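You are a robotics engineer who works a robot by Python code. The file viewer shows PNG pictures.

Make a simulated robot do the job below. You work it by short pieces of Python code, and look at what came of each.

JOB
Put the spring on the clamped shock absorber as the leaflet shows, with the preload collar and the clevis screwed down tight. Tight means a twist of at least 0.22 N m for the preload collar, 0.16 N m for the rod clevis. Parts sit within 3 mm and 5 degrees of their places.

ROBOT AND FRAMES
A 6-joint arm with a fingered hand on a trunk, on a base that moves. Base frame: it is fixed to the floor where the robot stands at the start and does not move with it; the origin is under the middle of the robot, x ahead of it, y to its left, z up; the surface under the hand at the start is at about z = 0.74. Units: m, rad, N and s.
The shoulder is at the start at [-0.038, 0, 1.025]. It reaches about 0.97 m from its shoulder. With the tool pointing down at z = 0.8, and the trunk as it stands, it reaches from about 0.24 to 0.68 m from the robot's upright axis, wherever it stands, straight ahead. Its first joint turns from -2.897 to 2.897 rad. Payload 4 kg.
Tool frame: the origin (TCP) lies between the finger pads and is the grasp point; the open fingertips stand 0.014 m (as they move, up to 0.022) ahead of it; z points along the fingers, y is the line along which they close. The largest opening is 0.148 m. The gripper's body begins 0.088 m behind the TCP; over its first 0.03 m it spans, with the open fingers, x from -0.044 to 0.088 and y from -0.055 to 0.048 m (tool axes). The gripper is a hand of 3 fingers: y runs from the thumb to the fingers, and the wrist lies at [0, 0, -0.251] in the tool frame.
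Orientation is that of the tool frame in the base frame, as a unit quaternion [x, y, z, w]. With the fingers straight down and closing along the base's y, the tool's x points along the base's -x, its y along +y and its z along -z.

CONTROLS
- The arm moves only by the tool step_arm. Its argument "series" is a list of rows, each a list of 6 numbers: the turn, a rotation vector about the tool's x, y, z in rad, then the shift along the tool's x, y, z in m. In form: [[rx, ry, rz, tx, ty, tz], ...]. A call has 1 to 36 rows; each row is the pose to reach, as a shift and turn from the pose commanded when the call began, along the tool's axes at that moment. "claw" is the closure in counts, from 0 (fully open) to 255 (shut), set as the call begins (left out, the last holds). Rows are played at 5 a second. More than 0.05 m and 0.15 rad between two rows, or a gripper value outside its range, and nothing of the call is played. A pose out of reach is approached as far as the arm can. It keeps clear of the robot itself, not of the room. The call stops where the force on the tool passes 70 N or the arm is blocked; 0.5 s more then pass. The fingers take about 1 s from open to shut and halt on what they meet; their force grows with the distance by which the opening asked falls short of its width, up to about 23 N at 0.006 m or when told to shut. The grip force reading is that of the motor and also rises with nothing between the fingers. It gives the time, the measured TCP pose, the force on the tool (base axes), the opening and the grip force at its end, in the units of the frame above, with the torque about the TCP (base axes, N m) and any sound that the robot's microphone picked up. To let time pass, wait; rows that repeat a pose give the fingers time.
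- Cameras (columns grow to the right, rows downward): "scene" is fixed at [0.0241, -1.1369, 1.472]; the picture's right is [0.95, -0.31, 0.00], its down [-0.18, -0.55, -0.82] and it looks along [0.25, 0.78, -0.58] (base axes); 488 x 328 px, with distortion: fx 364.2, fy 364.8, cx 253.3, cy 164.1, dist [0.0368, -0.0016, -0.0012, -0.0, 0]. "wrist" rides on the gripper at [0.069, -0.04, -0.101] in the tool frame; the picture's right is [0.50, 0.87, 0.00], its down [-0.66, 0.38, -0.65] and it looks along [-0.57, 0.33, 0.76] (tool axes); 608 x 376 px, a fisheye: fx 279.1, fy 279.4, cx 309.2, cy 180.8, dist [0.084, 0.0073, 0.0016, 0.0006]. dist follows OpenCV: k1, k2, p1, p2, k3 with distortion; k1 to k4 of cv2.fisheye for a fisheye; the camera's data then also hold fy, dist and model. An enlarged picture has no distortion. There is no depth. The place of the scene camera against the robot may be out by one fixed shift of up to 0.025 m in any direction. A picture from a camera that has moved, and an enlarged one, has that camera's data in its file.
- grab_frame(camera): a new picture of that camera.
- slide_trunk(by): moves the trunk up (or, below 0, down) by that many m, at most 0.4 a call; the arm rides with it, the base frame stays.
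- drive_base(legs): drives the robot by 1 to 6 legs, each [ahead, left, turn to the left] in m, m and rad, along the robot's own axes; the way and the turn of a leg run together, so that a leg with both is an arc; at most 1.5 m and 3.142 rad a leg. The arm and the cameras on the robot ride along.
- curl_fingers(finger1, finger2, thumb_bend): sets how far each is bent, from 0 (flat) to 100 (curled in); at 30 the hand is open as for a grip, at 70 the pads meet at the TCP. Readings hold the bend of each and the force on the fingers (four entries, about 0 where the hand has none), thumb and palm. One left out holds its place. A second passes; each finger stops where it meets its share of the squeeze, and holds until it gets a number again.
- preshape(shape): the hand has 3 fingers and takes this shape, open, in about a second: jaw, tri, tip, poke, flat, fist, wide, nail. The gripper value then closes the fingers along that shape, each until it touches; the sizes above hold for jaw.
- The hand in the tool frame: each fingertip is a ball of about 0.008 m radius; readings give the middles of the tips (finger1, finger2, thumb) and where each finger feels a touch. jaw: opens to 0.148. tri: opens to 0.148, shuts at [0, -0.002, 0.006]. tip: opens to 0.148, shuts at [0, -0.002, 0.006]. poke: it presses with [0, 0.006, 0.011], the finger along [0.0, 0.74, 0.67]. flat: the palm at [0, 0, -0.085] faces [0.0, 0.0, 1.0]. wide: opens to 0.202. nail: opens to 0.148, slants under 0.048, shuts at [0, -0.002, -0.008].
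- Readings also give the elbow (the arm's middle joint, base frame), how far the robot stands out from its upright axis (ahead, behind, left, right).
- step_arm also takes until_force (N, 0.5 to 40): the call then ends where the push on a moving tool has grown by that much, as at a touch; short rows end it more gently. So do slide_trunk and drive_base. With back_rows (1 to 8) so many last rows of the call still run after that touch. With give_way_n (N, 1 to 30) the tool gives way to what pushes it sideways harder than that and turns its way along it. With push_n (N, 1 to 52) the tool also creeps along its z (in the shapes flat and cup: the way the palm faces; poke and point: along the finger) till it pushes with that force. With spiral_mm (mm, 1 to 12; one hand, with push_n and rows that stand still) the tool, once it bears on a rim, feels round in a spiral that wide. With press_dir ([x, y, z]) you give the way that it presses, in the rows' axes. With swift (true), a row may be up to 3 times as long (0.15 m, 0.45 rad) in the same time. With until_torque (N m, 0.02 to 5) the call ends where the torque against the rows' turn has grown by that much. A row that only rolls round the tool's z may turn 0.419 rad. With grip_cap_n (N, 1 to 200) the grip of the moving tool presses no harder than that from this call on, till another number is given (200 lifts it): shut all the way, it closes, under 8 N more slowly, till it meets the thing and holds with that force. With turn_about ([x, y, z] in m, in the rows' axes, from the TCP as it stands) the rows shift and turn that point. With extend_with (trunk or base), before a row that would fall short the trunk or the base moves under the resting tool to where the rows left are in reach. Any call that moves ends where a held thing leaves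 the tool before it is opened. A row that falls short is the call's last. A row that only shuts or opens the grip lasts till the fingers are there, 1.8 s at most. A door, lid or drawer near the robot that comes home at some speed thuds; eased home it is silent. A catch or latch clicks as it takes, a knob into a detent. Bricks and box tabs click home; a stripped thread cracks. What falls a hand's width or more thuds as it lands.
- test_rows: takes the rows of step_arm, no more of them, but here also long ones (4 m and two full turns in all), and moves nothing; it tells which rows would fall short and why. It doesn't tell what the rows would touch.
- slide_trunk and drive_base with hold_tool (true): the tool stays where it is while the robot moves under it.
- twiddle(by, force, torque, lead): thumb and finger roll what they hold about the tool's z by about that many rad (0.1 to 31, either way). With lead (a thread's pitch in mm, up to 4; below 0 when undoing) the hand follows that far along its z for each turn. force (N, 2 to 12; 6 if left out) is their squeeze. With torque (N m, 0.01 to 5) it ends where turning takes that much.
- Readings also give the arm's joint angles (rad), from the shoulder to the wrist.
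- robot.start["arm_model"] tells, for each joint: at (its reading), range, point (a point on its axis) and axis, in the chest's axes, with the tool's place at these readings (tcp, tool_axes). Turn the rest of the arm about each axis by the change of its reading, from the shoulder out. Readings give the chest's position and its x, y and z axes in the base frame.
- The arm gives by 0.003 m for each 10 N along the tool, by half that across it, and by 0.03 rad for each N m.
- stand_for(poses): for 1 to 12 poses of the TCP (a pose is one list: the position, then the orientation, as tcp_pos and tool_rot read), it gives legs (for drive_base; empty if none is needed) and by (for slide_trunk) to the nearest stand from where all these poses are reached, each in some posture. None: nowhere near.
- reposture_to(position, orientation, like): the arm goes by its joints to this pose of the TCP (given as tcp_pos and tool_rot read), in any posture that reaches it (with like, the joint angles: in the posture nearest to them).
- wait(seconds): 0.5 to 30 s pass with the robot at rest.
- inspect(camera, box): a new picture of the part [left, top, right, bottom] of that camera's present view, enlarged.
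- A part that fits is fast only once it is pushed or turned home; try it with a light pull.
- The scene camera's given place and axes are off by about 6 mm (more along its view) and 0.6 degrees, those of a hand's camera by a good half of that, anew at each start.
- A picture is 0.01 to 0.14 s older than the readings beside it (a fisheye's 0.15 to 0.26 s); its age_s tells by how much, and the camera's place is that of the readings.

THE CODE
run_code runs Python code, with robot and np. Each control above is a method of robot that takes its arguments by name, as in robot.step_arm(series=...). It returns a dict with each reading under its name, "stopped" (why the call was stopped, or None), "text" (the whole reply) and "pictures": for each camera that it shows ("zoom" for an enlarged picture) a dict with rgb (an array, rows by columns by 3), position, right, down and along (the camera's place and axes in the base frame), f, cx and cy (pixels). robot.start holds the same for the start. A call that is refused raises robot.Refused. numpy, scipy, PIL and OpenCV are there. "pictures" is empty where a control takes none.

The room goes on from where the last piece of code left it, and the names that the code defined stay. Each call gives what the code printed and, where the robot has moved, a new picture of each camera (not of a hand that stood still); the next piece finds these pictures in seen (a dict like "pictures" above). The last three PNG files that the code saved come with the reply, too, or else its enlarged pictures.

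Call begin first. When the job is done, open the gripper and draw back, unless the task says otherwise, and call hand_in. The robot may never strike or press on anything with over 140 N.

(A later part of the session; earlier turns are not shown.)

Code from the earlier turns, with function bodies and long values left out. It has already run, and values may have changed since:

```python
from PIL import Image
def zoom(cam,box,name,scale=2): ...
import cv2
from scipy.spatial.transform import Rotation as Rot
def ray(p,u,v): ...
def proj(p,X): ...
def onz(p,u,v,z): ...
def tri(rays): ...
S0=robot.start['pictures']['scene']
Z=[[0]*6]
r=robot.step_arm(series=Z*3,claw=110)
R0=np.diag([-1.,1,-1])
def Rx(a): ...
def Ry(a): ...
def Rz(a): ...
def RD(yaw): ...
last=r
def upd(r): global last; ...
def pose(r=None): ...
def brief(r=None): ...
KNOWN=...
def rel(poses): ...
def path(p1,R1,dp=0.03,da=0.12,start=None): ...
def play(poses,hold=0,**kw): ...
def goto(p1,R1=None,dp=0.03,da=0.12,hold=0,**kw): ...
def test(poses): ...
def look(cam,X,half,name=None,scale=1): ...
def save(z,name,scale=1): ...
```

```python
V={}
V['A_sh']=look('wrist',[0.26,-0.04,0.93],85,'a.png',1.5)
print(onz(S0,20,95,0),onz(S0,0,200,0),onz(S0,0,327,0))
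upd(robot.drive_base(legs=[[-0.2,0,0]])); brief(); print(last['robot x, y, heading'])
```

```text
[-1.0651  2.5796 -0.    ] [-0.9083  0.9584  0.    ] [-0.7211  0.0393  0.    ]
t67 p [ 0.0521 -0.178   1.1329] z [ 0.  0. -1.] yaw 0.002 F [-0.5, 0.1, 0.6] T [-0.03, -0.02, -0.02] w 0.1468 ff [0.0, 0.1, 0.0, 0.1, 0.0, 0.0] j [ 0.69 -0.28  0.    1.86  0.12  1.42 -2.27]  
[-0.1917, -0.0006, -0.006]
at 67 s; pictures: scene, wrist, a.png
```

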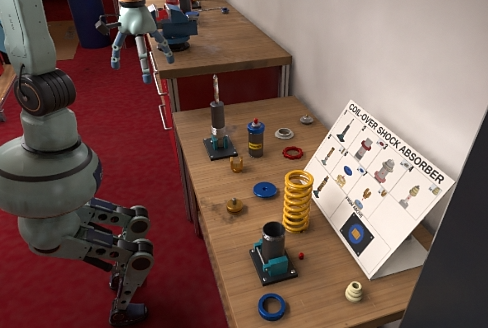

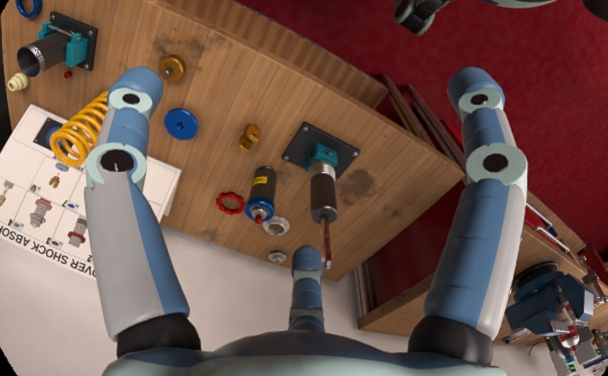

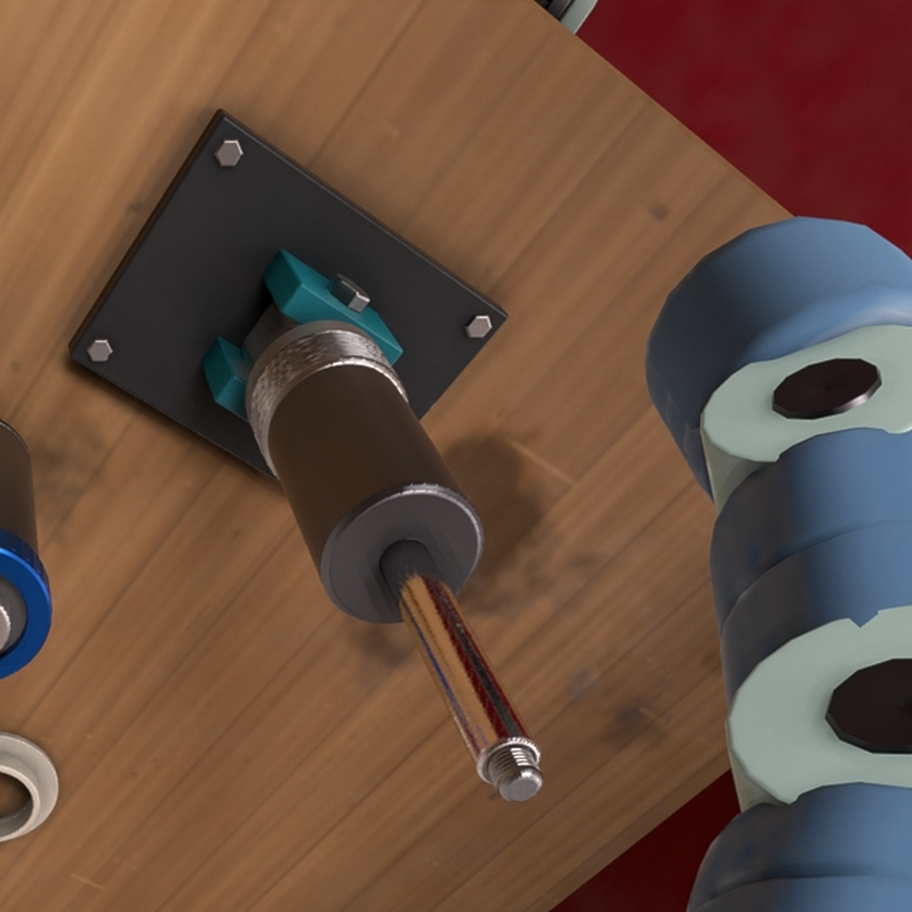

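```python
SUR=[]
def snap(X,half,tag):
    r=upd(robot.wait(seconds=0.5))
    z=look('wrist',X,half)
    z=dict(z); z['tcp']=pose(r); z['tag']=tag
    SUR.append(z); V[tag]=z
    return z
for i,(p,yaw) in enumerate([((0.22,-0.07,1.10),0),((0.26,-0.04,1.10),0),((0.23,0.0,1.10),1.57),((0.30,-0.01,1.10),3.14),((0.29,-0.08,1.10),4.4)]):
    goto(p,RD(yaw),da=0.14); brief()
    snap([0.26,-0.04,0.91],95,'s%d'%i)
def mont(zs,name,cols=2):
    ims=[z['rgb'].astype(np.uint8) for z in zs]
    h=max(i.shape[0] for i in ims); w=max(i.shape[1] for i in ims)
    rows=(len(ims)+cols-1)//cols
    M=np.zeros((rows*h,cols*w,3),np.uint8)
    for k,i in enumerate(ims): M[k//cols*h:k//cols*h+i.shape[0],k%cols*w:k%cols*w+i.shape[1]]=i
    Image.fromarray(M).save(name)
mont(SUR[:4],'a.png'); save(SUR[4],'b.png')
```

```text
t69 p [ 0.219  -0.0699  1.1002] z [-0.002 -0.002 -1.   ] yaw 0.002 F [0.4, 0.6, 0.0] T [0.0, 0.0, 0.03] w 0.1468 ff [0.0, 0.0, 0.0, 0.0, 0.1, 0.0] j [ 0.18  0.02  0.    1.57  0.03  1.37 -1.75]  
t70 p [ 0.2612 -0.0397  1.0999] z [-0.002 -0.002 -1.   ] yaw 0.002 F [-0.5, 0.1, 0.2] T [0.0, 0.0, 0.01] w 0.1468 ff [0.1, 0.0, 0.0, 0.0, 0.0, 0.0] j [ 0.09  0.12  0.    1.43  0.02  1.41 -1.66]  
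t73 p [0.2319 0.0003 1.1004] z [ 0.     -0.0028 -1.    ] yaw 1.571 F [0.6, 0.7, 0.2] T [0.04, 0.01, 0.02] w 0.1468 ff [0.0, 0.0, 0.0, 0.0, 0.0, 0.0] j [-0.    0.04  0.    1.54 -0.    1.37  0.  ]  
t77 p [ 0.3    -0.0097  1.0994] z [ 0.     0.006 -1.   ] yaw -3.136 F [-0.6, 0.0, 0.0] T [-0.02, 0.03, 0.03] w 0.1468 ff [0.1, 0.0, 0.0, 0.0, 0.0, 0.0] j [0.02 0.23 0.   1.26 0.01 1.46 1.55]  
t79 p [ 0.2899 -0.08    1.1002] z [-0.0004  0.0028 -1.    ] yaw -1.887 F [-0.4, 0.1, -0.1] T [-0.02, -0.01, 0.04] w 0.1468 ff [0.1, 0.0, 0.0, 0.1, 0.0, 0.0] j [0.17 0.22 0.   1.28 0.03 1.45 2.65]
at 80 s; pictures: scene, wrist, a.png, b.png
```

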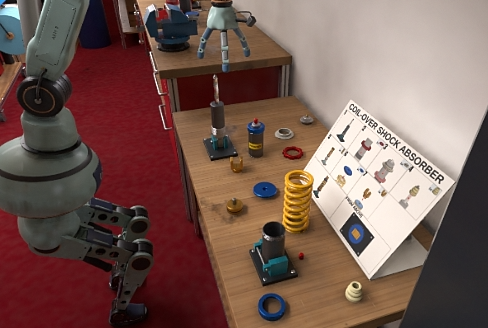

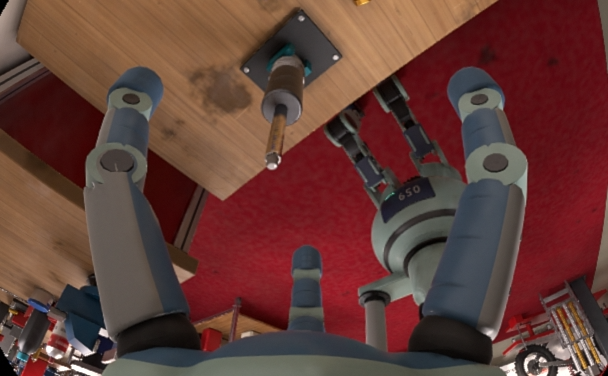

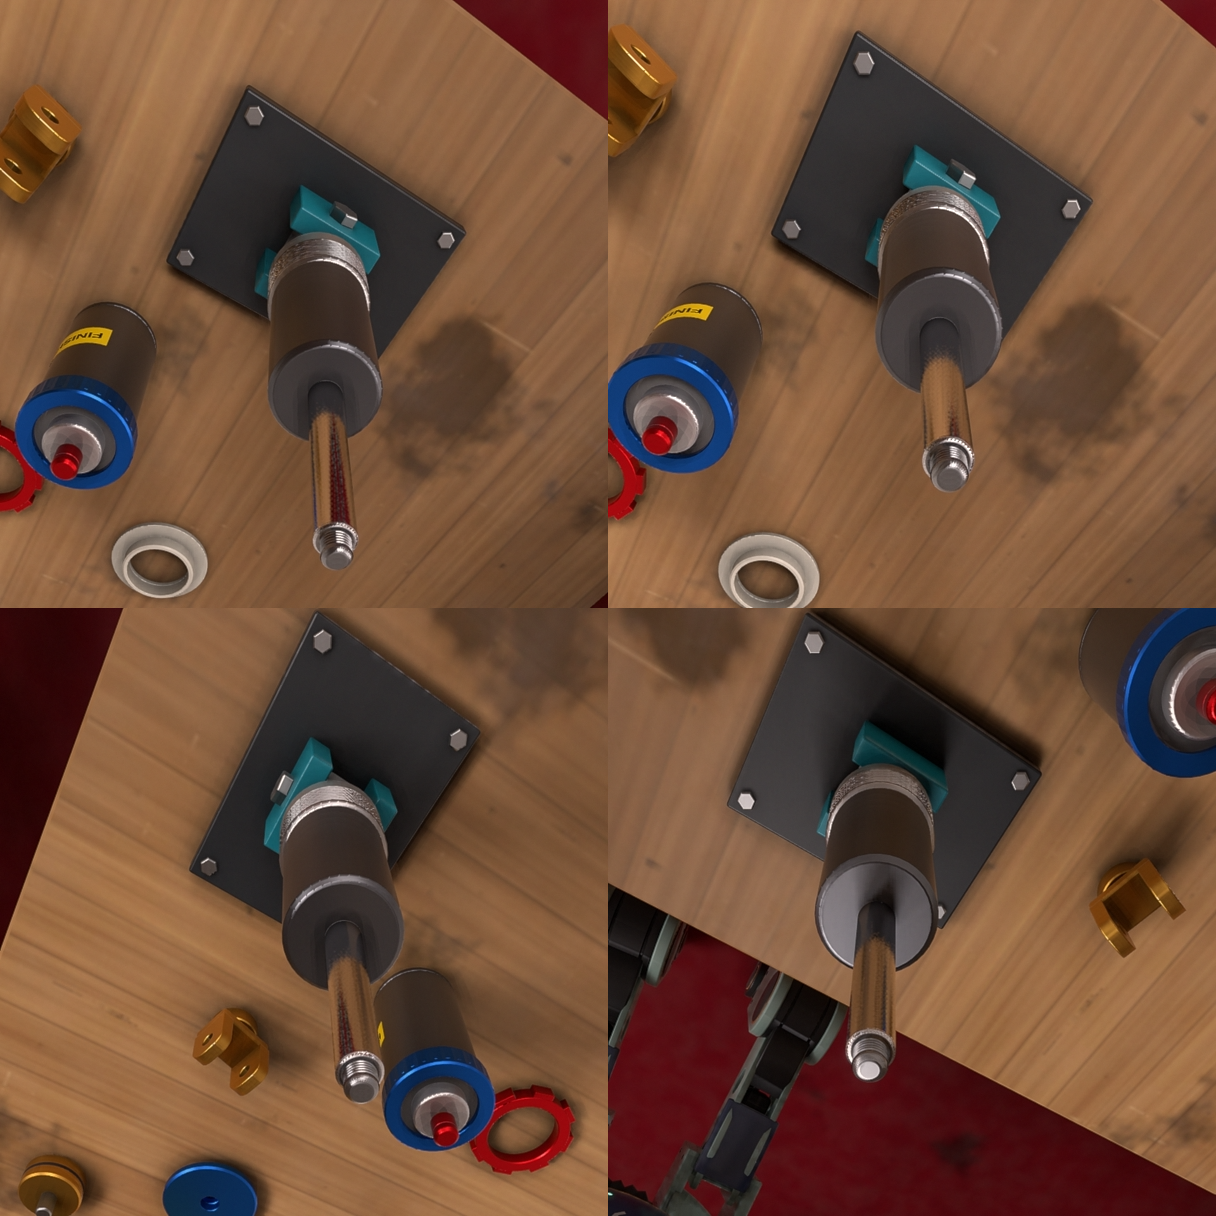

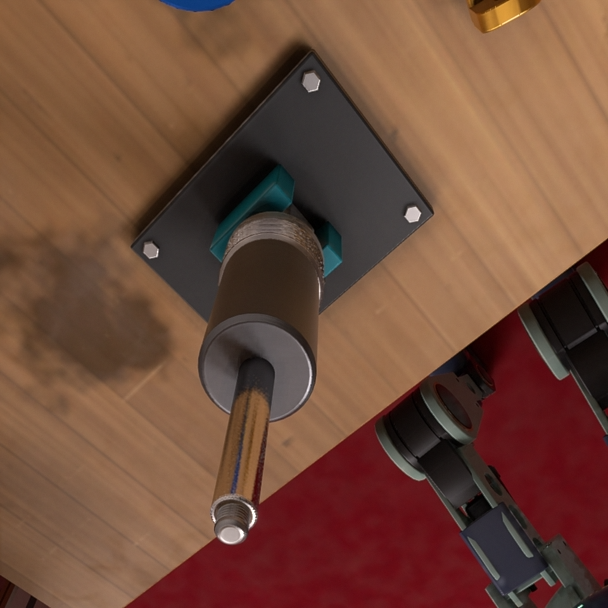

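```python
from scipy.optimize import least_squares
obs={'s0':dict(A=(254,116),B=(447,240),C=(185,258),T=(338,558)),
's1':dict(A=(256,63),B=(464,209),C=(184,229),T=(342,477)),
's2':dict(A=(208,258),B=(322,33),D=(459,132),T=(362,481)),
's3':dict(D=(206,34),C=(412,172),B=(138,193),T=(261,462)),
's4':dict(C=(311,81),A=(413,213),D=(150,249),T=(231,535)),
'A_sh':dict(A=(229/1.5,152/1.5),B=(480/1.5,326/1.5),C=(99/1.5,350/1.5),T=(520/1.5,788/1.5))}
def corr(p,h):
    q=dict(p); M=np.stack([p['right'],p['down'],p['along']],1)
    q['position']=np.array(p['position'])+M@h[:3]
    M2=M@Rot.from_rotvec(h[3:6]).as_matrix()
    q['right'],q['down'],q['along']=M2.T
    return q
names='ABCDT'
for n in names: print(n,tri([ray(V[k],*o[n]) for k,o in obs.items() if n in o]))
def res(x):
    h=x[:6];P=dict(zip(names,x[6:].reshape(-1,3)));e=[]
    for k,o in obs.items():
        q=corr(V[k],h)
        for n,uv in o.items(): e+=list(proj(q,P[n])[0]-uv)
    return np.r_[e,h[:3]/0.003,h[3:]/0.006]
x0=np.r_[np.zeros(6),np.concatenate([tri([ray(V[k],*o[n]) for k,o in obs.items() if n in o])[0] for n in names])]
s=least_squares(res,x0,x_scale=0.001);print(s.x[:6]);print(s.x[6:].reshape(-1,3));print(np.round(s.fun,1))
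print(s.x[6:].reshape(-1,3)[:4].mean(0))
HE=s.x[:6]
for k in obs:
    if 'tcp' in V[k]:
        p,R=V[k]['tcp']; print(k,R.T@(V[k]['position']-p),R.T@V[k]['along'],V[k]['f'])
```

```text
A (array([ 0.2295, -0.083 ,  0.7622]), [0.0008159898154399358, 0.00017655227120786366, 0.003095812823301255, 0.0027109040646414936, 0.0031353735396665292])
B (array([0.2296, 0.0362, 0.7609]), [0.0007433983964729169, 0.0005310763730755142, 0.0029625704689910546, 0.0030870796880929654, 0.0032050962551380263])
C (array([ 0.3098, -0.0824,  0.7609]), [0.0015736638377443549, 0.0008319798318243047, 0.0031216895247015188, 0.002547552612652781, 0.0036522244828343328])
D (array([0.3084, 0.0372, 0.7625]), [0.002581143816736019, 0.0013277652469344868, 0.001486329177133502])
T (array([ 0.2691, -0.0232,  1.0254]), [0.0008976629545123234, 0.0009301886041329398, 0.0019731095394846633, 0.0025420060533685746, 0.0021570735603619437, 0.0032033678473066965])
[ 0.     -0.0005 -0.0019  0.002   0.008  -0.0066]
[[ 0.2282 -0.0829  0.7559]
 [ 0.2276  0.0381  0.7545]
 [ 0.3097 -0.0821  0.7541]
 [ 0.3092  0.0386  0.7546]
 [ 0.2683 -0.0224  1.0237]]
[ 0.1 -1.1 -1.  -0.7  0.8 -0.9 -0.2 -0.7  0.1  1.3 -0.4  1.2  0.2  1.8  2.   1.5  0.1  0.8  1.3 -0.7  0.7 -0.4 -0.8  0.4 -0.5  1.6 -0.8  2.3 -0.5
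  1.5 -0.1  3.  -1.2 -2.2 -0.1 -0.2 -0.9 -1.5 -2.1 -4.7  0.7 -0.6 -0.1 -0.9  0.7 -0.8  1.6 -0.4  0.  -0.2 -0.6  0.3  1.3 -1.1]
[ 0.2687 -0.0221  0.7548]
s0 [ 0.0689 -0.0398 -0.0989] [-0.5663  0.3279  0.7561] 778.1
s1 [ 0.0694 -0.0409 -0.0989] [-0.5651  0.3279  0.757 ] 774.1
s2 [ 0.068  -0.0394 -0.0982] [-0.566   0.3252  0.7575] 776.3
s3 [ 0.0699 -0.0408 -0.0977] [-0.5642  0.3276  0.7579] 778.6
s4 [ 0.0677 -0.0391 -0.0976] [-0.5657  0.326   0.7573] 775.5
at 80 s; pictures: none, as the robot has not moved
```

```python
AX=np.array([0.2685,-0.0223])
goto([0.24,0.12,1.10],RD(1.57),da=0.14); brief()
goto([0.22,0.10,0.93],RD(1.57)); brief()
snap([*AX,0.9],130,'side1')
snap([*AX,0.83],55,'side1a')
snap([*AX,1.0],55,'side1b')
save(V['side1'],'a.png',1.5);save(V['side1a'],'b.png',1.5);save(V['side1b'],'c.png',1.5)
```

```text
t85 p [0.2423 0.1203 1.0976] z [ 0.0014 -0.0042 -1.    ] yaw 1.571 F [0.2, -1.1, 0.1] T [0.03, -0.01, 0.03] w 0.1468 ff [0.0, 0.0, 0.0, 0.1, 0.0, 0.0] j [-0.29  0.11  0.    1.46 -0.06  1.4   0.3 ]  
t86 p [0.2183 0.1002 0.9316] z [ 0.0014 -0.0042 -1.    ] yaw 1.574 F [0.8, 0.4, 0.7] T [0.02, 0.0, 0.04] w 0.1468 ff [0.0, 0.1, 0.0, 0.0, 0.1, 0.0] j [-0.24  0.18  0.    1.87 -0.06  0.92  0.28]
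at 88 s; pictures: scene, wrist, a.png, b.png, c.png
```

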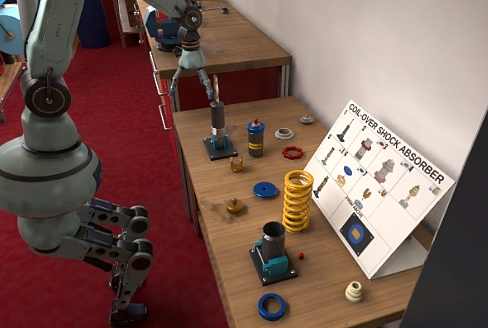

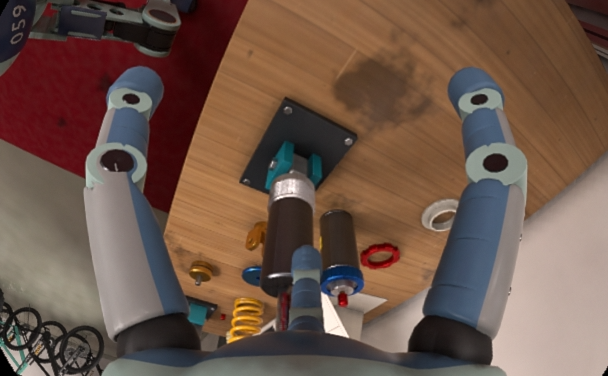

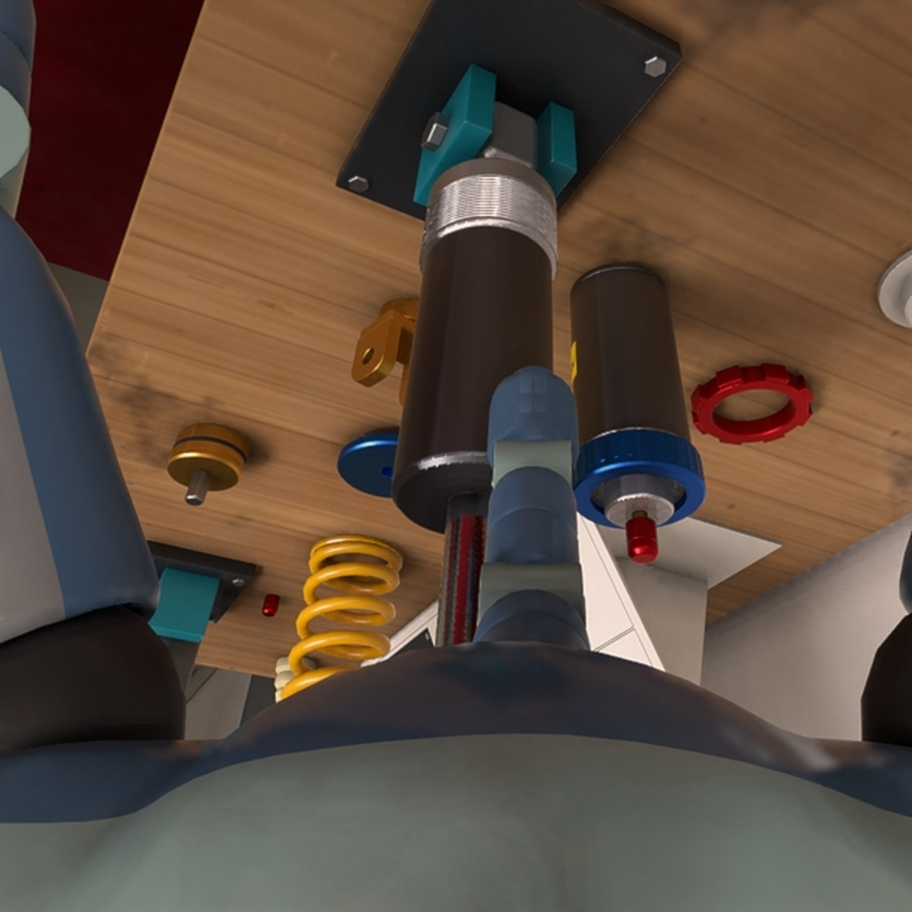

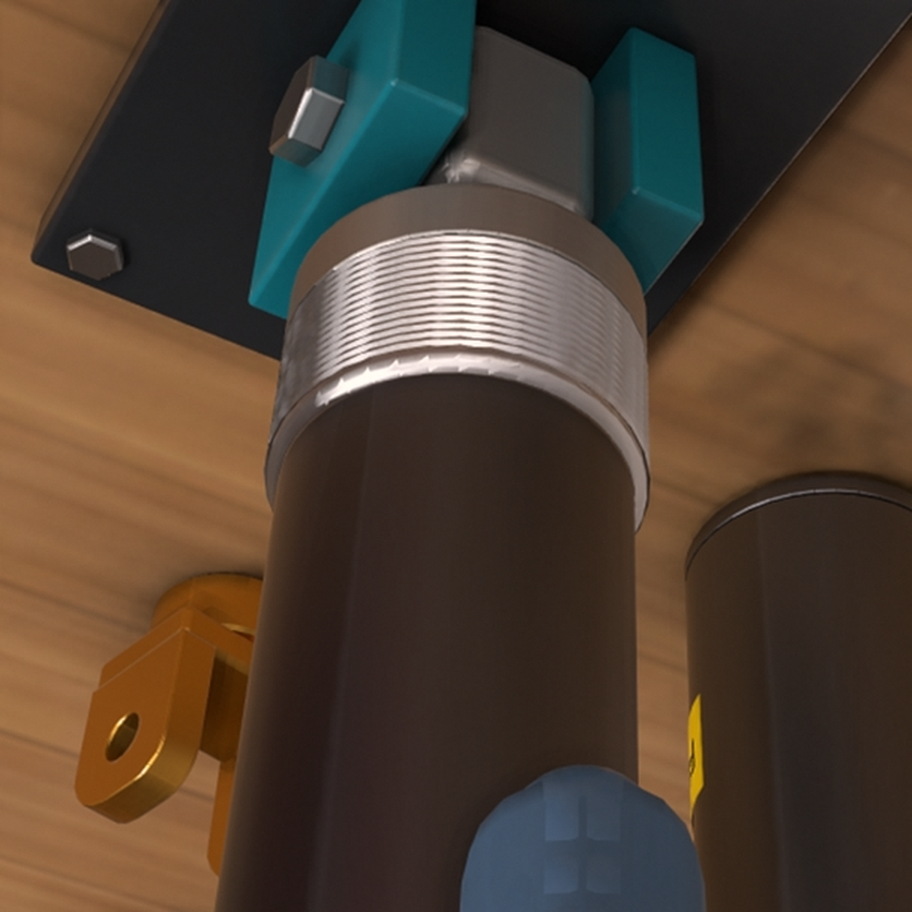

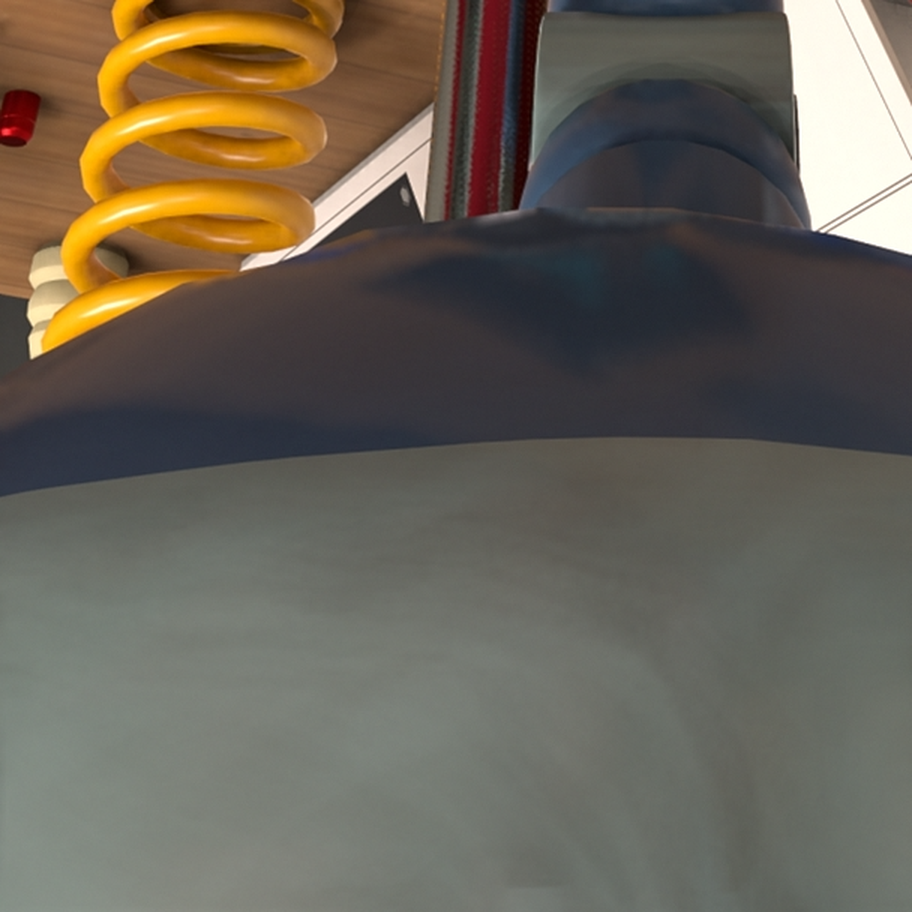

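```python
def fitc(items,x0,fix=None):
    # items: list of (pic,[(u,v)...]); fit cx,cy,z,r ; fix: dict idx->val
    fix=fix or {}
    idx=[i for i in range(4) if i not in fix]
    def full(x):
        f=np.array(x0,float); f[idx]=x
        for k,v in fix.items(): f[k]=v
        return f
    def res(x):
        f=full(x); e=[]
        for p,pts in items:
            for u,v in pts:
                P=onz(p,u,v,f[2]); e.append(np.hypot(*(P[:2]-f[:2]))-f[3])
        return np.array(e)*1000
    s=least_squares(res,np.array(x0,float)[idx],x_scale=0.001)
    return full(s.x),np.round(s.fun,1)
C=lambda k:corr(V[k],HE)
sc=lambda pts,s=1.5:[(u/s,v/s) for u,v in pts]
print('body top',fitc([(C('s0'),[(269,392),(382,395),(326,341),(300,434)]),(C('s1'),[(268,328),(394,330),(332,268),(362,384)]),(C('s3'),[(208,305),(330,305),(268,247),(305,351)]),(C('s4'),[(199,365),(317,370),(258,314),(285,415)])],[*AX,0.93,0.021]))
fx={0:AX[0],1:AX[1]}
print('thr top inner',fitc([(C('side1a'),sc([(455,374),(330,408),(580,408),(275,490),(634,495)]))],[*AX,0.83,0.021],fx))
print('thr top outer',fitc([(C('side1a'),sc([(455,345),(310,390),(600,393),(266,470),(650,490)]))],[*AX,0.83,0.021],fx))
print('thr bot',fitc([(C('side1a'),sc([(460,229),(340,262),(580,268),(290,320),(640,340)]))],[*AX,0.83,0.021],fx))
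print('body bot',fitc([(C('side1a'),sc([(470,183),(350,212),(590,220),(297,270),(638,280)]))],[*AX,0.83,0.021],fx))
def overlay(p,circs,name,scale=1.5,pts=()):
    im=cv2.resize(p['rgb'].astype(np.uint8),None,fx=scale,fy=scale,interpolation=cv2.INTER_CUBIC)
    t=np.linspace(0,2*np.pi,60)
    for cx,cy,z,r in circs:
        uv=(proj(p,np.stack([cx+r*np.cos(t),cy+r*np.sin(t),z+0*t],1))+0.5)*scale-0.5
        for a in uv: cv2.circle(im,(int(round(a[0])),int(round(a[1]))),1,(0,255,0),-1)
    for X in pts:
        a=(proj(p,np.array(X))[0]+0.5)*scale-0.5; cv2.drawMarker(im,(int(round(a[0])),int(round(a[1]))),(0,255,255),cv2.MARKER_CROSS,14,1)
    if name: Image.fromarray(im).save(name)
    return dict(rgb=im)
goto([0.22,0.12,1.10],RD(1.57)); brief()
```

```text
body top (array([ 0.2683, -0.0223,  0.9212,  0.0221]), array([ 0.2,  0.4, -1.2, -0.3,  0.7, -0.1,  0.2, -0.7, -0.2,  0.7,  0.9, -1.3, -0.2,  1.1, -1. ,  0.6]))
thr top inner (array([ 0.2685, -0.0223,  0.837 ,  0.0228]), array([-0.2, -1.6,  1.5, -1.4,  1.7]))
thr top outer (array([ 0.2685, -0.0223,  0.8341,  0.0246]), array([ 0.1, -1.5,  1.3, -1.8,  2. ]))
thr bot (array([ 0.2685, -0.0223,  0.8124,  0.0244]), array([ 0.3, -1. ,  0.6, -1.4,  1.5]))
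body bot (array([ 0.2685, -0.0223,  0.8029,  0.0247]), array([-0.1, -1.2,  1.3, -1.6,  1.6]))
t90 p [0.2204 0.1178 1.0977] z [-0.0028  0.0057 -1.    ] yaw 1.568 F [-0.5, -0.3, 0.7] T [-0.01, -0.02, -0.02] w 0.1468 ff [0.0, 0.0, 0.1, 0.0, 0.1, 0.0] j [-0.3   0.05  0.    1.54 -0.05  1.37  0.3 ]
at 89 s; pictures: scene, wrist
```

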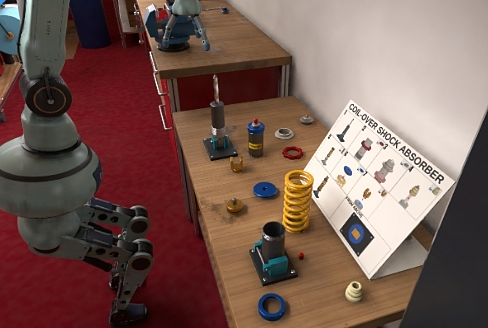

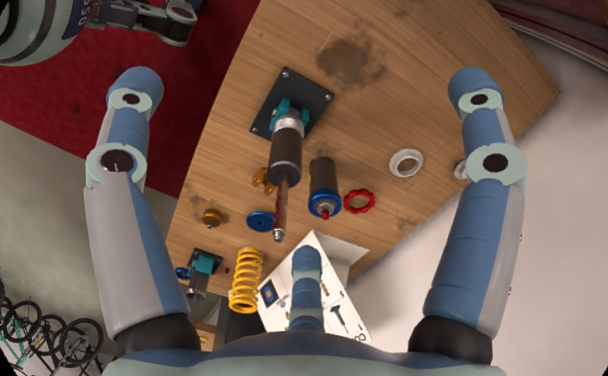

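```python
goto([0.42,0.02,1.10],RD(1.57),da=0.14); brief()
snap([0.505,-0.13,0.75],35,'c1'); snap([0.525,0.0,0.75],35,'e1')
goto([0.44,-0.08,1.06],RD(0.3),da=0.14); brief()
snap([0.505,-0.13,0.75],35,'c2'); snap([0.525,0.0,0.75],35,'e2')
mont([V['c1'],V['e1'],V['c2'],V['e2']],'a.png')
print(test([(np.array([0.505,-0.13,0.755]),RD(0.3))]))
print(robot.stand_for(poses=[[0.505,-0.13,0.755,0,1,0,0],[0.525,0.0,0.755,0,1,0,0],[0.27,-0.02,1.1,0,1,0,0]])['text'])
```

```text
t92 p [0.4112 0.0259 1.1015] z [-0.0014 -0.0014 -1.    ] yaw 1.568 F [-0.2, 0.3, -0.8] T [-0.01, 0.03, -0.01] w 0.1468 ff [0.0, 0.0, 0.0, 0.0, 0.0, 0.1] j [-0.05  0.78  0.    0.29 -0.01  1.89  0.04]  
   > out of reach, approached as far as the arm can: row 8 (row 8: the arm is stretched; short by 0.011 m and 0.0 rad)
t94 p [ 0.4229 -0.0257  1.0788] z [-0.0009  0.0027 -1.    ] yaw 0.940 F [-0.1, 0.7, 0.1] T [-0.05, 0.02, 0.0] w 0.1468 ff [0.0, 0.1, 0.0, 0.0, 0.1, 0.0] j [ 0.04  0.85  0.    0.2   0.01  1.9  -0.67]  
   > out of reach, approached as far as the arm can: row 6 (row 6: the arm is stretched; short by 0.013 m and 0.122 rad)
would fall short: row 1 (row 1: the arm is stretched; short by 0.12 m and 0.209 rad; no clear posture reaches the last pose from here; it does with the base 0.1 m ahead and 0.0 to the left; it does with the tool turned by [0.244, -0.454, 0.0] rad about the base axes; with extend_with the robot looks for a place from which the rows are in reach)
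fingertips at the last pose, as now bent (base frame): [[0.453, -0.071, 0.749], [0.587, -0.112, 0.75], [0.484, -0.21, 0.749]]
legs: None
by: None
at 95 s; pictures: scene, wrist, a.png
```

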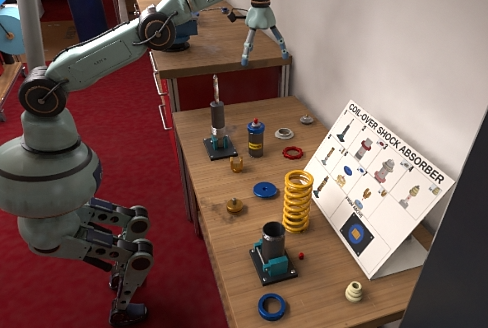

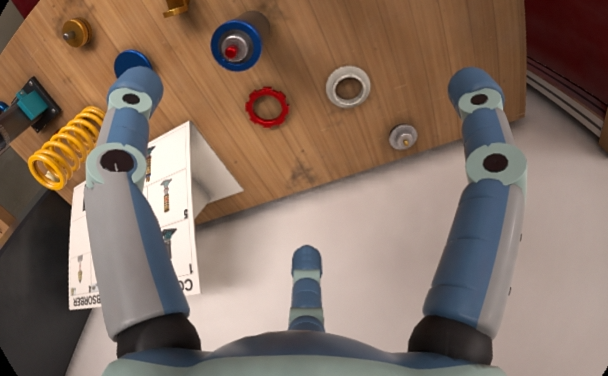

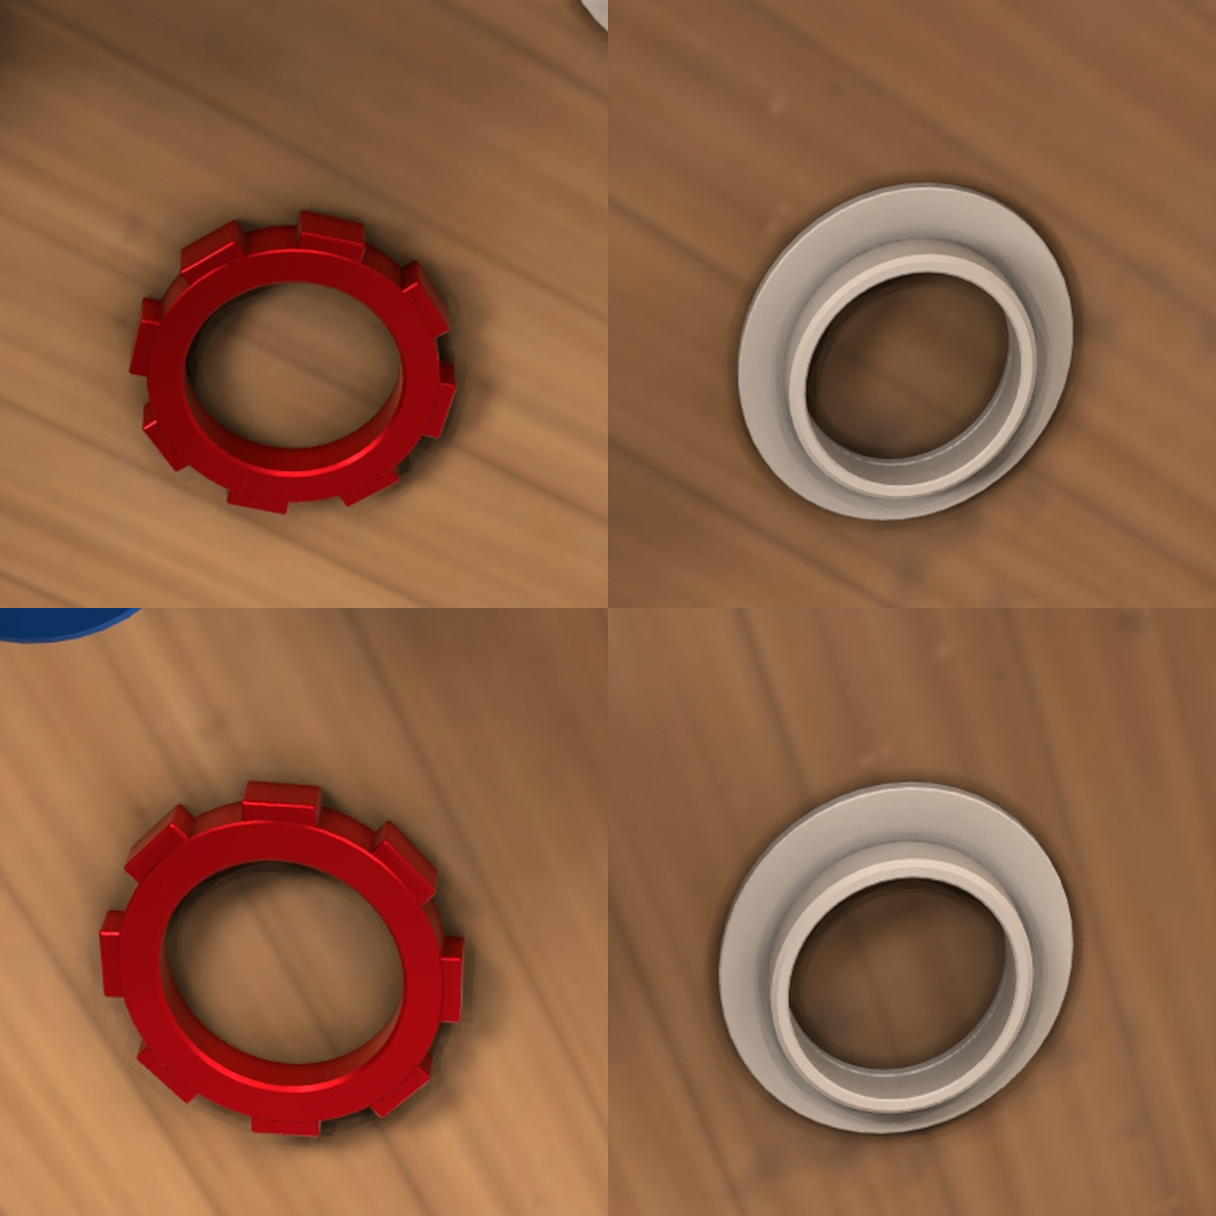

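```python
for k,nm,pts,z in [('c2','collar top outer',[(272,211),(123,357),(444,372),(292,513),(200,238),(165,470),(400,474)],0.752),
 ('c2','collar top inner',[(270,253),(163,360),(404,372),(292,478)],0.752),
 ('c2','collar bottom inner',[(300,456),(230,437),(365,432),(270,262)],0.74),
 ('c2','lugs',[(101,352),(464,377),(285,527),(284,196)],0.752),
 ('e2','flange',[(305,175),(112,360),(465,335),(275,525),(165,235),(425,460)],0.743),
 ('e2','boss top outer',[(305,250),(163,385),(423,365),(285,503)],0.753),
 ('e2','boss top inner',[(305,270),(180,385),(410,365),(285,491)],0.753),
 ('e2','seat bottom inner',[(280,461),(220,442),(350,438)],0.74)]:
    P=onz(C(k),*np.mean(pts,0),z)
    print(nm,fitc([(C(k),pts)],[P[0],P[1],z,0.03],{2:z}))
goto([0.30,0.08,1.10],RD(0.94)); brief()
upd(robot.drive_base(legs=[[0.15,0,0]])); brief(); print(last['robot x, y, heading'])
```

```text
collar top outer (array([ 0.5118, -0.1388,  0.752 ,  0.0332]), array([ 1.3, -0.8,  0.4, -0.7, -1.3,  1.7, -0.6]))
collar top inner (array([ 0.5112, -0.138 ,  0.752 ,  0.0249]), array([ 0.1, -0.1, -0.1,  0.1]))
collar bottom inner (array([ 0.5146, -0.1407,  0.74  ,  0.0222]), array([-0.2,  0.1,  0.1, -0. ]))
lugs (array([ 0.5113, -0.1381,  0.752 ,  0.037 ]), array([ 0.2,  0.2, -0.2, -0.2]))
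flange (array([ 0.533 , -0.0001,  0.743 ,  0.0371]), array([ 0.1, -0.2, -0.8, -0.4,  0.4,  1. ]))
boss top outer (array([ 0.5332, -0.0007,  0.753 ,  0.0265]), array([ 0., -0., -0.,  0.]))
boss top inner (array([ 0.5339, -0.0004,  0.753 ,  0.0233]), array([-0.2,  0.1,  0.1, -0.1]))
seat bottom inner (array([0.5337, 0.0004, 0.74  , 0.0229]), array([-0.,  0., -0.]))
t97 p [0.2996 0.0778 1.0985] z [ 0.0072  0.0008 -1.    ] yaw 0.941 F [0.3, -0.6, -0.4] T [-0.01, 0.02, 0.0] w 0.1468 ff [0.0, 0.1, 0.0, 0.0, 0.0, 0.0] j [-0.17  0.24  0.    1.25 -0.03  1.45 -0.46]  
t99 p [0.4522 0.0776 1.0987] z [ 0.0063 -0.0009 -1.    ] yaw 0.941 F [0.5, 1.5, 1.0] T [0.02, -0.01, 0.01] w 0.1468 ff [0.0, 0.0, 0.0, 0.0, 0.0, 0.1] j [-0.17  0.24  0.    1.25 -0.03  1.45 -0.46]  
[-0.0472, 0.0022, -0.007]
at 99 s; pictures: scene, wrist
```

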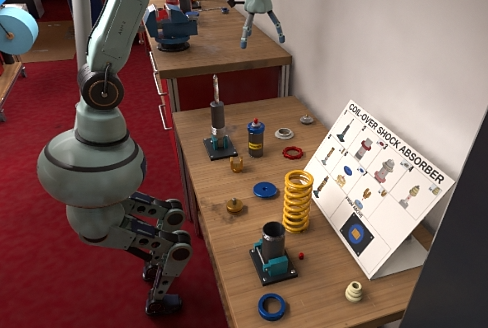

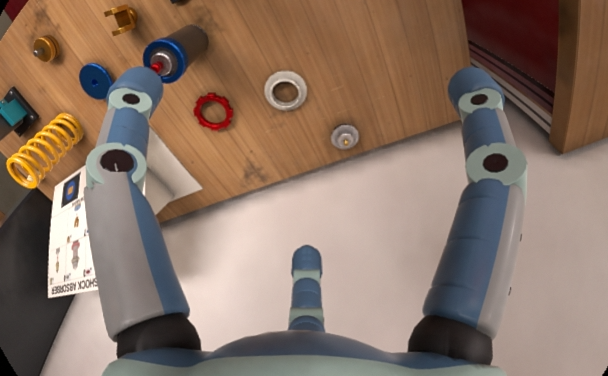

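```python
print('res cap',tri([ray(C('s0'),65,465),ray(C('s1'),49,438),ray(C('s2'),445,525)]))
print('edge',onz(C('s0'),455,0,0.74),onz(C('s0'),607,120,0.74),onz(C('s2'),122,0,0.74),onz(C('s2'),0,345,0.74),onz(C('s4'),130,605,0.74),onz(C('s4'),607,240,0.74))
w=corr(seen['wrist'],HE)
print('leaflet',onz(w,203,190,0.74),onz(w,150,128,0.74),'valve',onz(w,345,137,0.755),'left edge',onz(w,466,20,0.74))
goto([0.51,-0.10,1.0],RD(2.09)); brief(); print(last['elbow'])
goto([0.512,-0.138,0.86],RD(2.09),claw=70); brief(); print(last['elbow'],last['fingertips'])
z=snap([0.512,-0.138,0.75],60,'c3'); save(z,'a.png',1.5)
```

```text
res cap (array([ 0.3838, -0.098 ,  0.8795]), [0.0006220495999488337, 0.0006955480227650307, 0.0002084944359778927])
edge [ 0.1397 -0.0223  0.74  ] [0.1395 0.0779 0.74  ] [ 0.1395 -0.0015  0.74  ] [ 0.142  -0.2019  0.74  ] [0.1358 0.272  0.74  ] [ 0.1398 -0.1557  0.74  ]
leaflet [ 0.6697 -0.2807  0.74  ] [ 0.4847 -0.2822  0.74  ] valve [0.6578 0.0651 0.755 ] left edge [0.5268 0.3268 0.74  ]
t101 p [ 0.5091 -0.0982  0.9981] z [-0.0017 -0.001  -1.    ] yaw 2.090 F [-0.7, 0.0, 0.4] T [-0.02, -0.02, 0.01] w 0.1468 ff [0.1, 0.0, 0.1, 0.0, 0.1, 0.1] j [0.18 0.46 0.   1.18 0.03 1.31 0.33]  
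[0.1709, -0.0357, 1.3027]
t103 p [ 0.5108 -0.1394  0.8634] z [ 0.  0. -1.] yaw 2.088 F [0.2, -0.1, -0.5] T [0.02, -0.02, -0.04] w 0.1054 ff [0.0, 0.1, 0.1, 0.1, 0.1, 0.0] j [0.24 0.61 0.   1.32 0.05 1.03 0.26]  
[0.2075, -0.0605, 1.2588] [[0.0504, 0.0292, 0.0061], [-0.049, 0.0298, 0.0062], [-0.0004, -0.0603, 0.0068]]
at 103 s; pictures: scene, wrist, a.png
```

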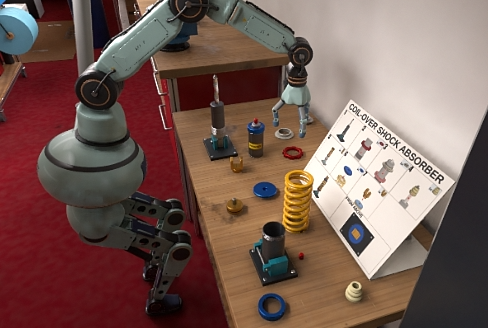

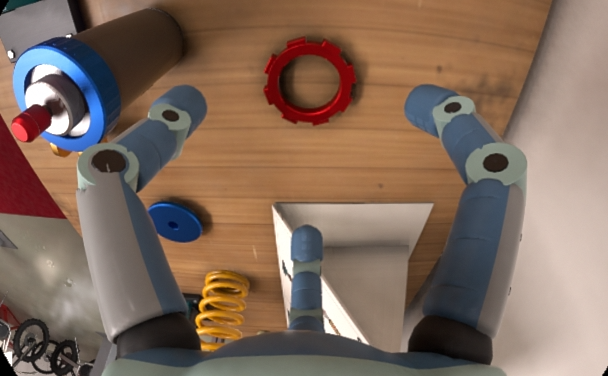

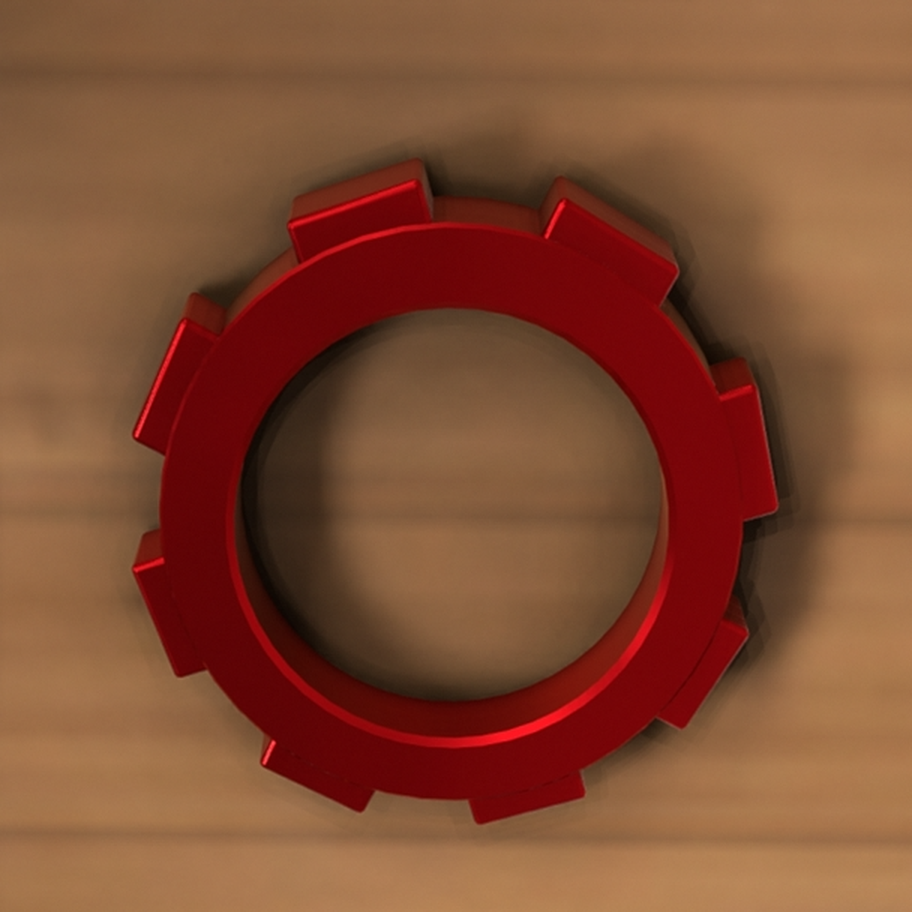

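```python
f,e=fitc([(C('c3'),sc([(450,223),(161,510),(743,520),(450,800),(240,315),(690,350),(235,712),(630,742)]))],[0.512,-0.138,0.752,0.033],{2:0.752}); print(f,e)
print(fitc([(C('c3'),sc([(450,223),(161,510),(743,520),(450,800),(240,315),(690,350),(235,712),(630,742)])),(C('c2'),[(272,211),(123,357),(444,372),(292,513)])],[0.512,-0.138,0.752,0.033]))
cc=f[:2]
goto([*cc,0.775],RD(2.09),dp=0.02); brief()
goto([*cc,0.745],RD(2.09),dp=0.002,until_force=3); brief(); print(last['fingertips'])
```

```text
[ 0.5128 -0.1413  0.752   0.0334] [ 0.2 -0.2  0.1 -0.3 -0.1 -0.1  0.4  0.1]
(array([ 0.5126, -0.1411,  0.7494,  0.0337]), array([-0.9, -0.4,  0.3,  1. , -0.9, -0.6,  1.1,  1.2,  1.5, -2.3,  1.5, -1.4]))
t105 p [ 0.5143 -0.1416  0.7746] z [ 0.  0. -1.] yaw 2.088 F [0.2, 0.6, -0.1] T [-0.01, 0.01, -0.01] w 0.106 ff [0.0, 0.0, 0.0, 0.1, 0.0, 0.0] j [0.23 0.75 0.   1.34 0.05 0.87 0.25]  
t107 p [ 0.5144 -0.1402  0.7551] z [ 0.0027 -0.0007 -1.    ] yaw 2.093 F [0.6, -0.4, -0.2] T [-0.02, 0.02, 0.02] w 0.1062 ff [0.0, 0.3, 0.0, 0.0, 0.1, 0.0] j [0.23 0.78 0.   1.34 0.06 0.84 0.25] STOP: stopped in row 11: the force on the tool changed by as much as was asked; the commanded pose now lies on the row's line, as far along as the tool got
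   > touch: [-, [-0.0578, 0.0304, 0.015], -]
   > stopped in row 11: the force on the tool changed by as much as was asked; the commanded pose now lies on the row's line, as far along as the tool got
[[0.0533, 0.0317, 0.0064], [-0.0532, 0.0306, 0.006], [-0.0004, -0.0603, 0.0068]]
at 107 s; pictures: scene, wrist
```

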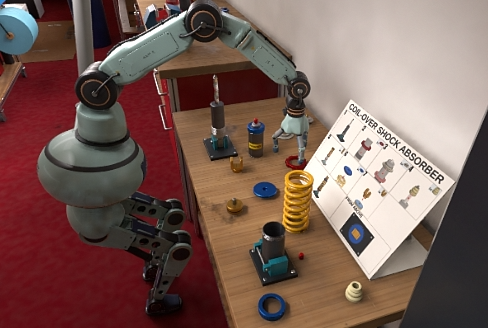

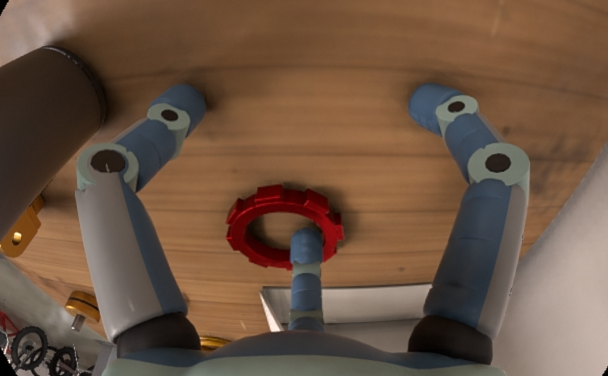

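```python
z=snap([*cc,0.75],110,'c4')
p,R=pose()
overlay(C('c4'),[(*cc,0.752,0.033)],'a.png',pts=[p+R@np.array(t) for t in last['fingertips']])
z=look('scene',[*cc,0.77],28,'b.png',2)
print(V['c3']['position'],V['c3']['tcp'][0],V['c4']['position'])
```

```text
[ 0.5108 -0.0594  0.9618] [ 0.5107 -0.1393  0.8637] [ 0.5127 -0.0612  0.8537]
at 108 s; pictures: scene, wrist, a.png, b.png
```

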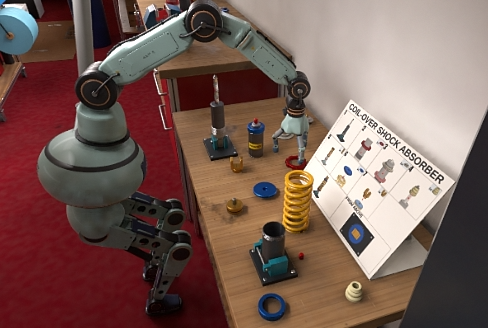

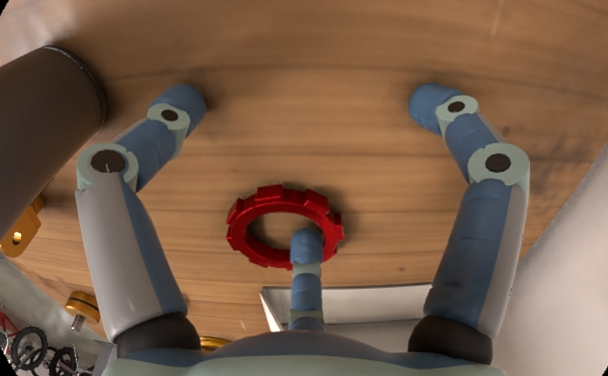

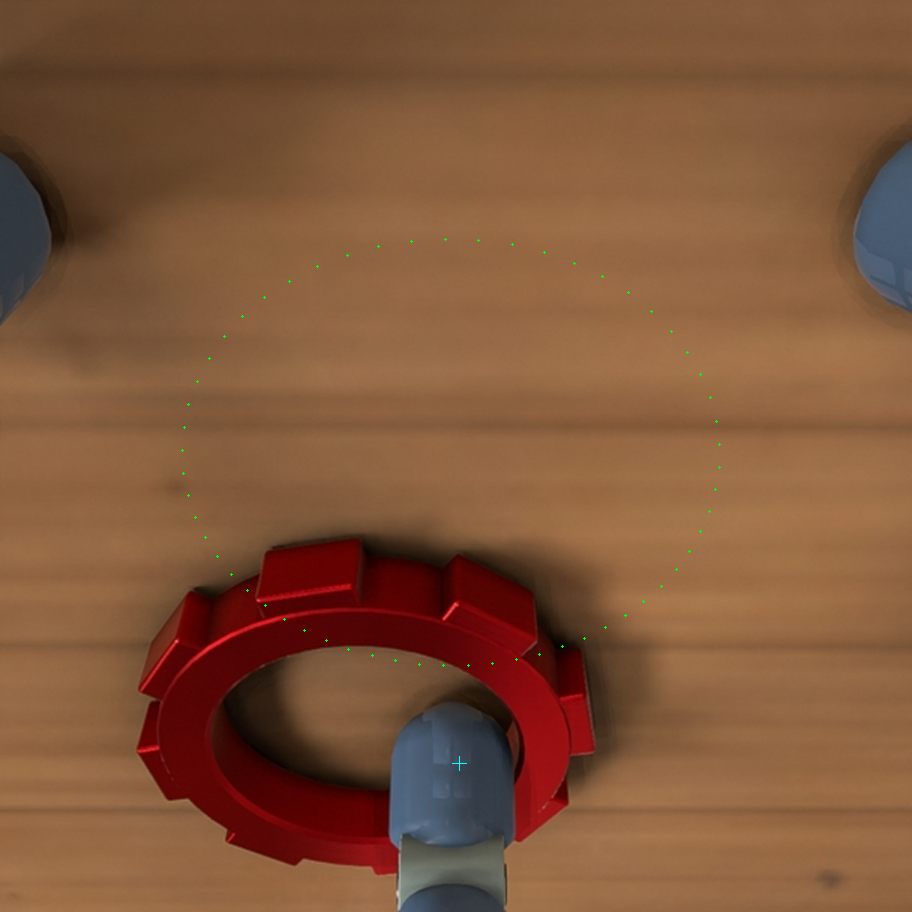

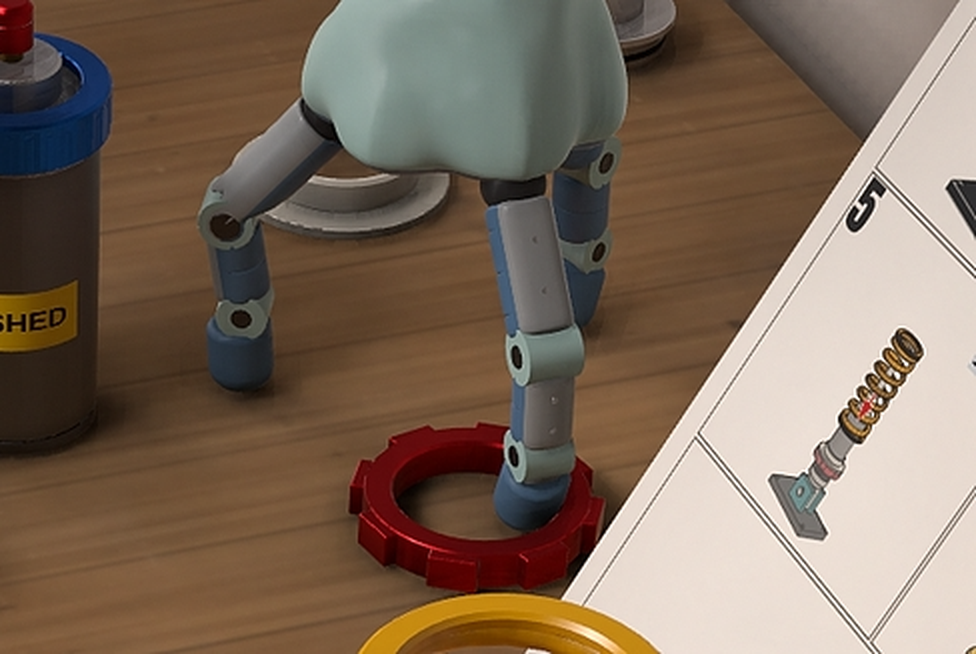

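```python
p,R=pose()
goto([p[0],p[1],0.80],R,dp=0.008); brief()
goto([0.505,-0.19,0.86],RD(3.14),da=0.12); brief()
z=snap([0.503,-0.2,0.75],60,'c5'); save(z,'a.png',1.5)
```

```text
t109 p [ 0.5125 -0.1416  0.8002] z [ 0.0035  0.002  -1.    ] yaw 2.093 F [0.5, -0.4, 0.3] T [-0.01, 0.01, 0.0] w 0.1062 ff [0.0, 0.0, 0.0, 0.0, 0.0, 0.0] j [0.24 0.7  0.   1.34 0.06 0.91 0.25]  
t112 p [ 0.5059 -0.1909  0.8616] z [-0.002  0.002 -1.   ] yaw -3.140 F [0.3, 0.1, 0.5] T [0.01, -0.03, 0.02] w 0.1062 ff [0.0, 0.0, 0.0, 0.1, 0.0, 0.1] j [0.32 0.65 0.   1.27 0.07 1.05 1.22]
at 112 s; pictures: scene, wrist, a.png
```

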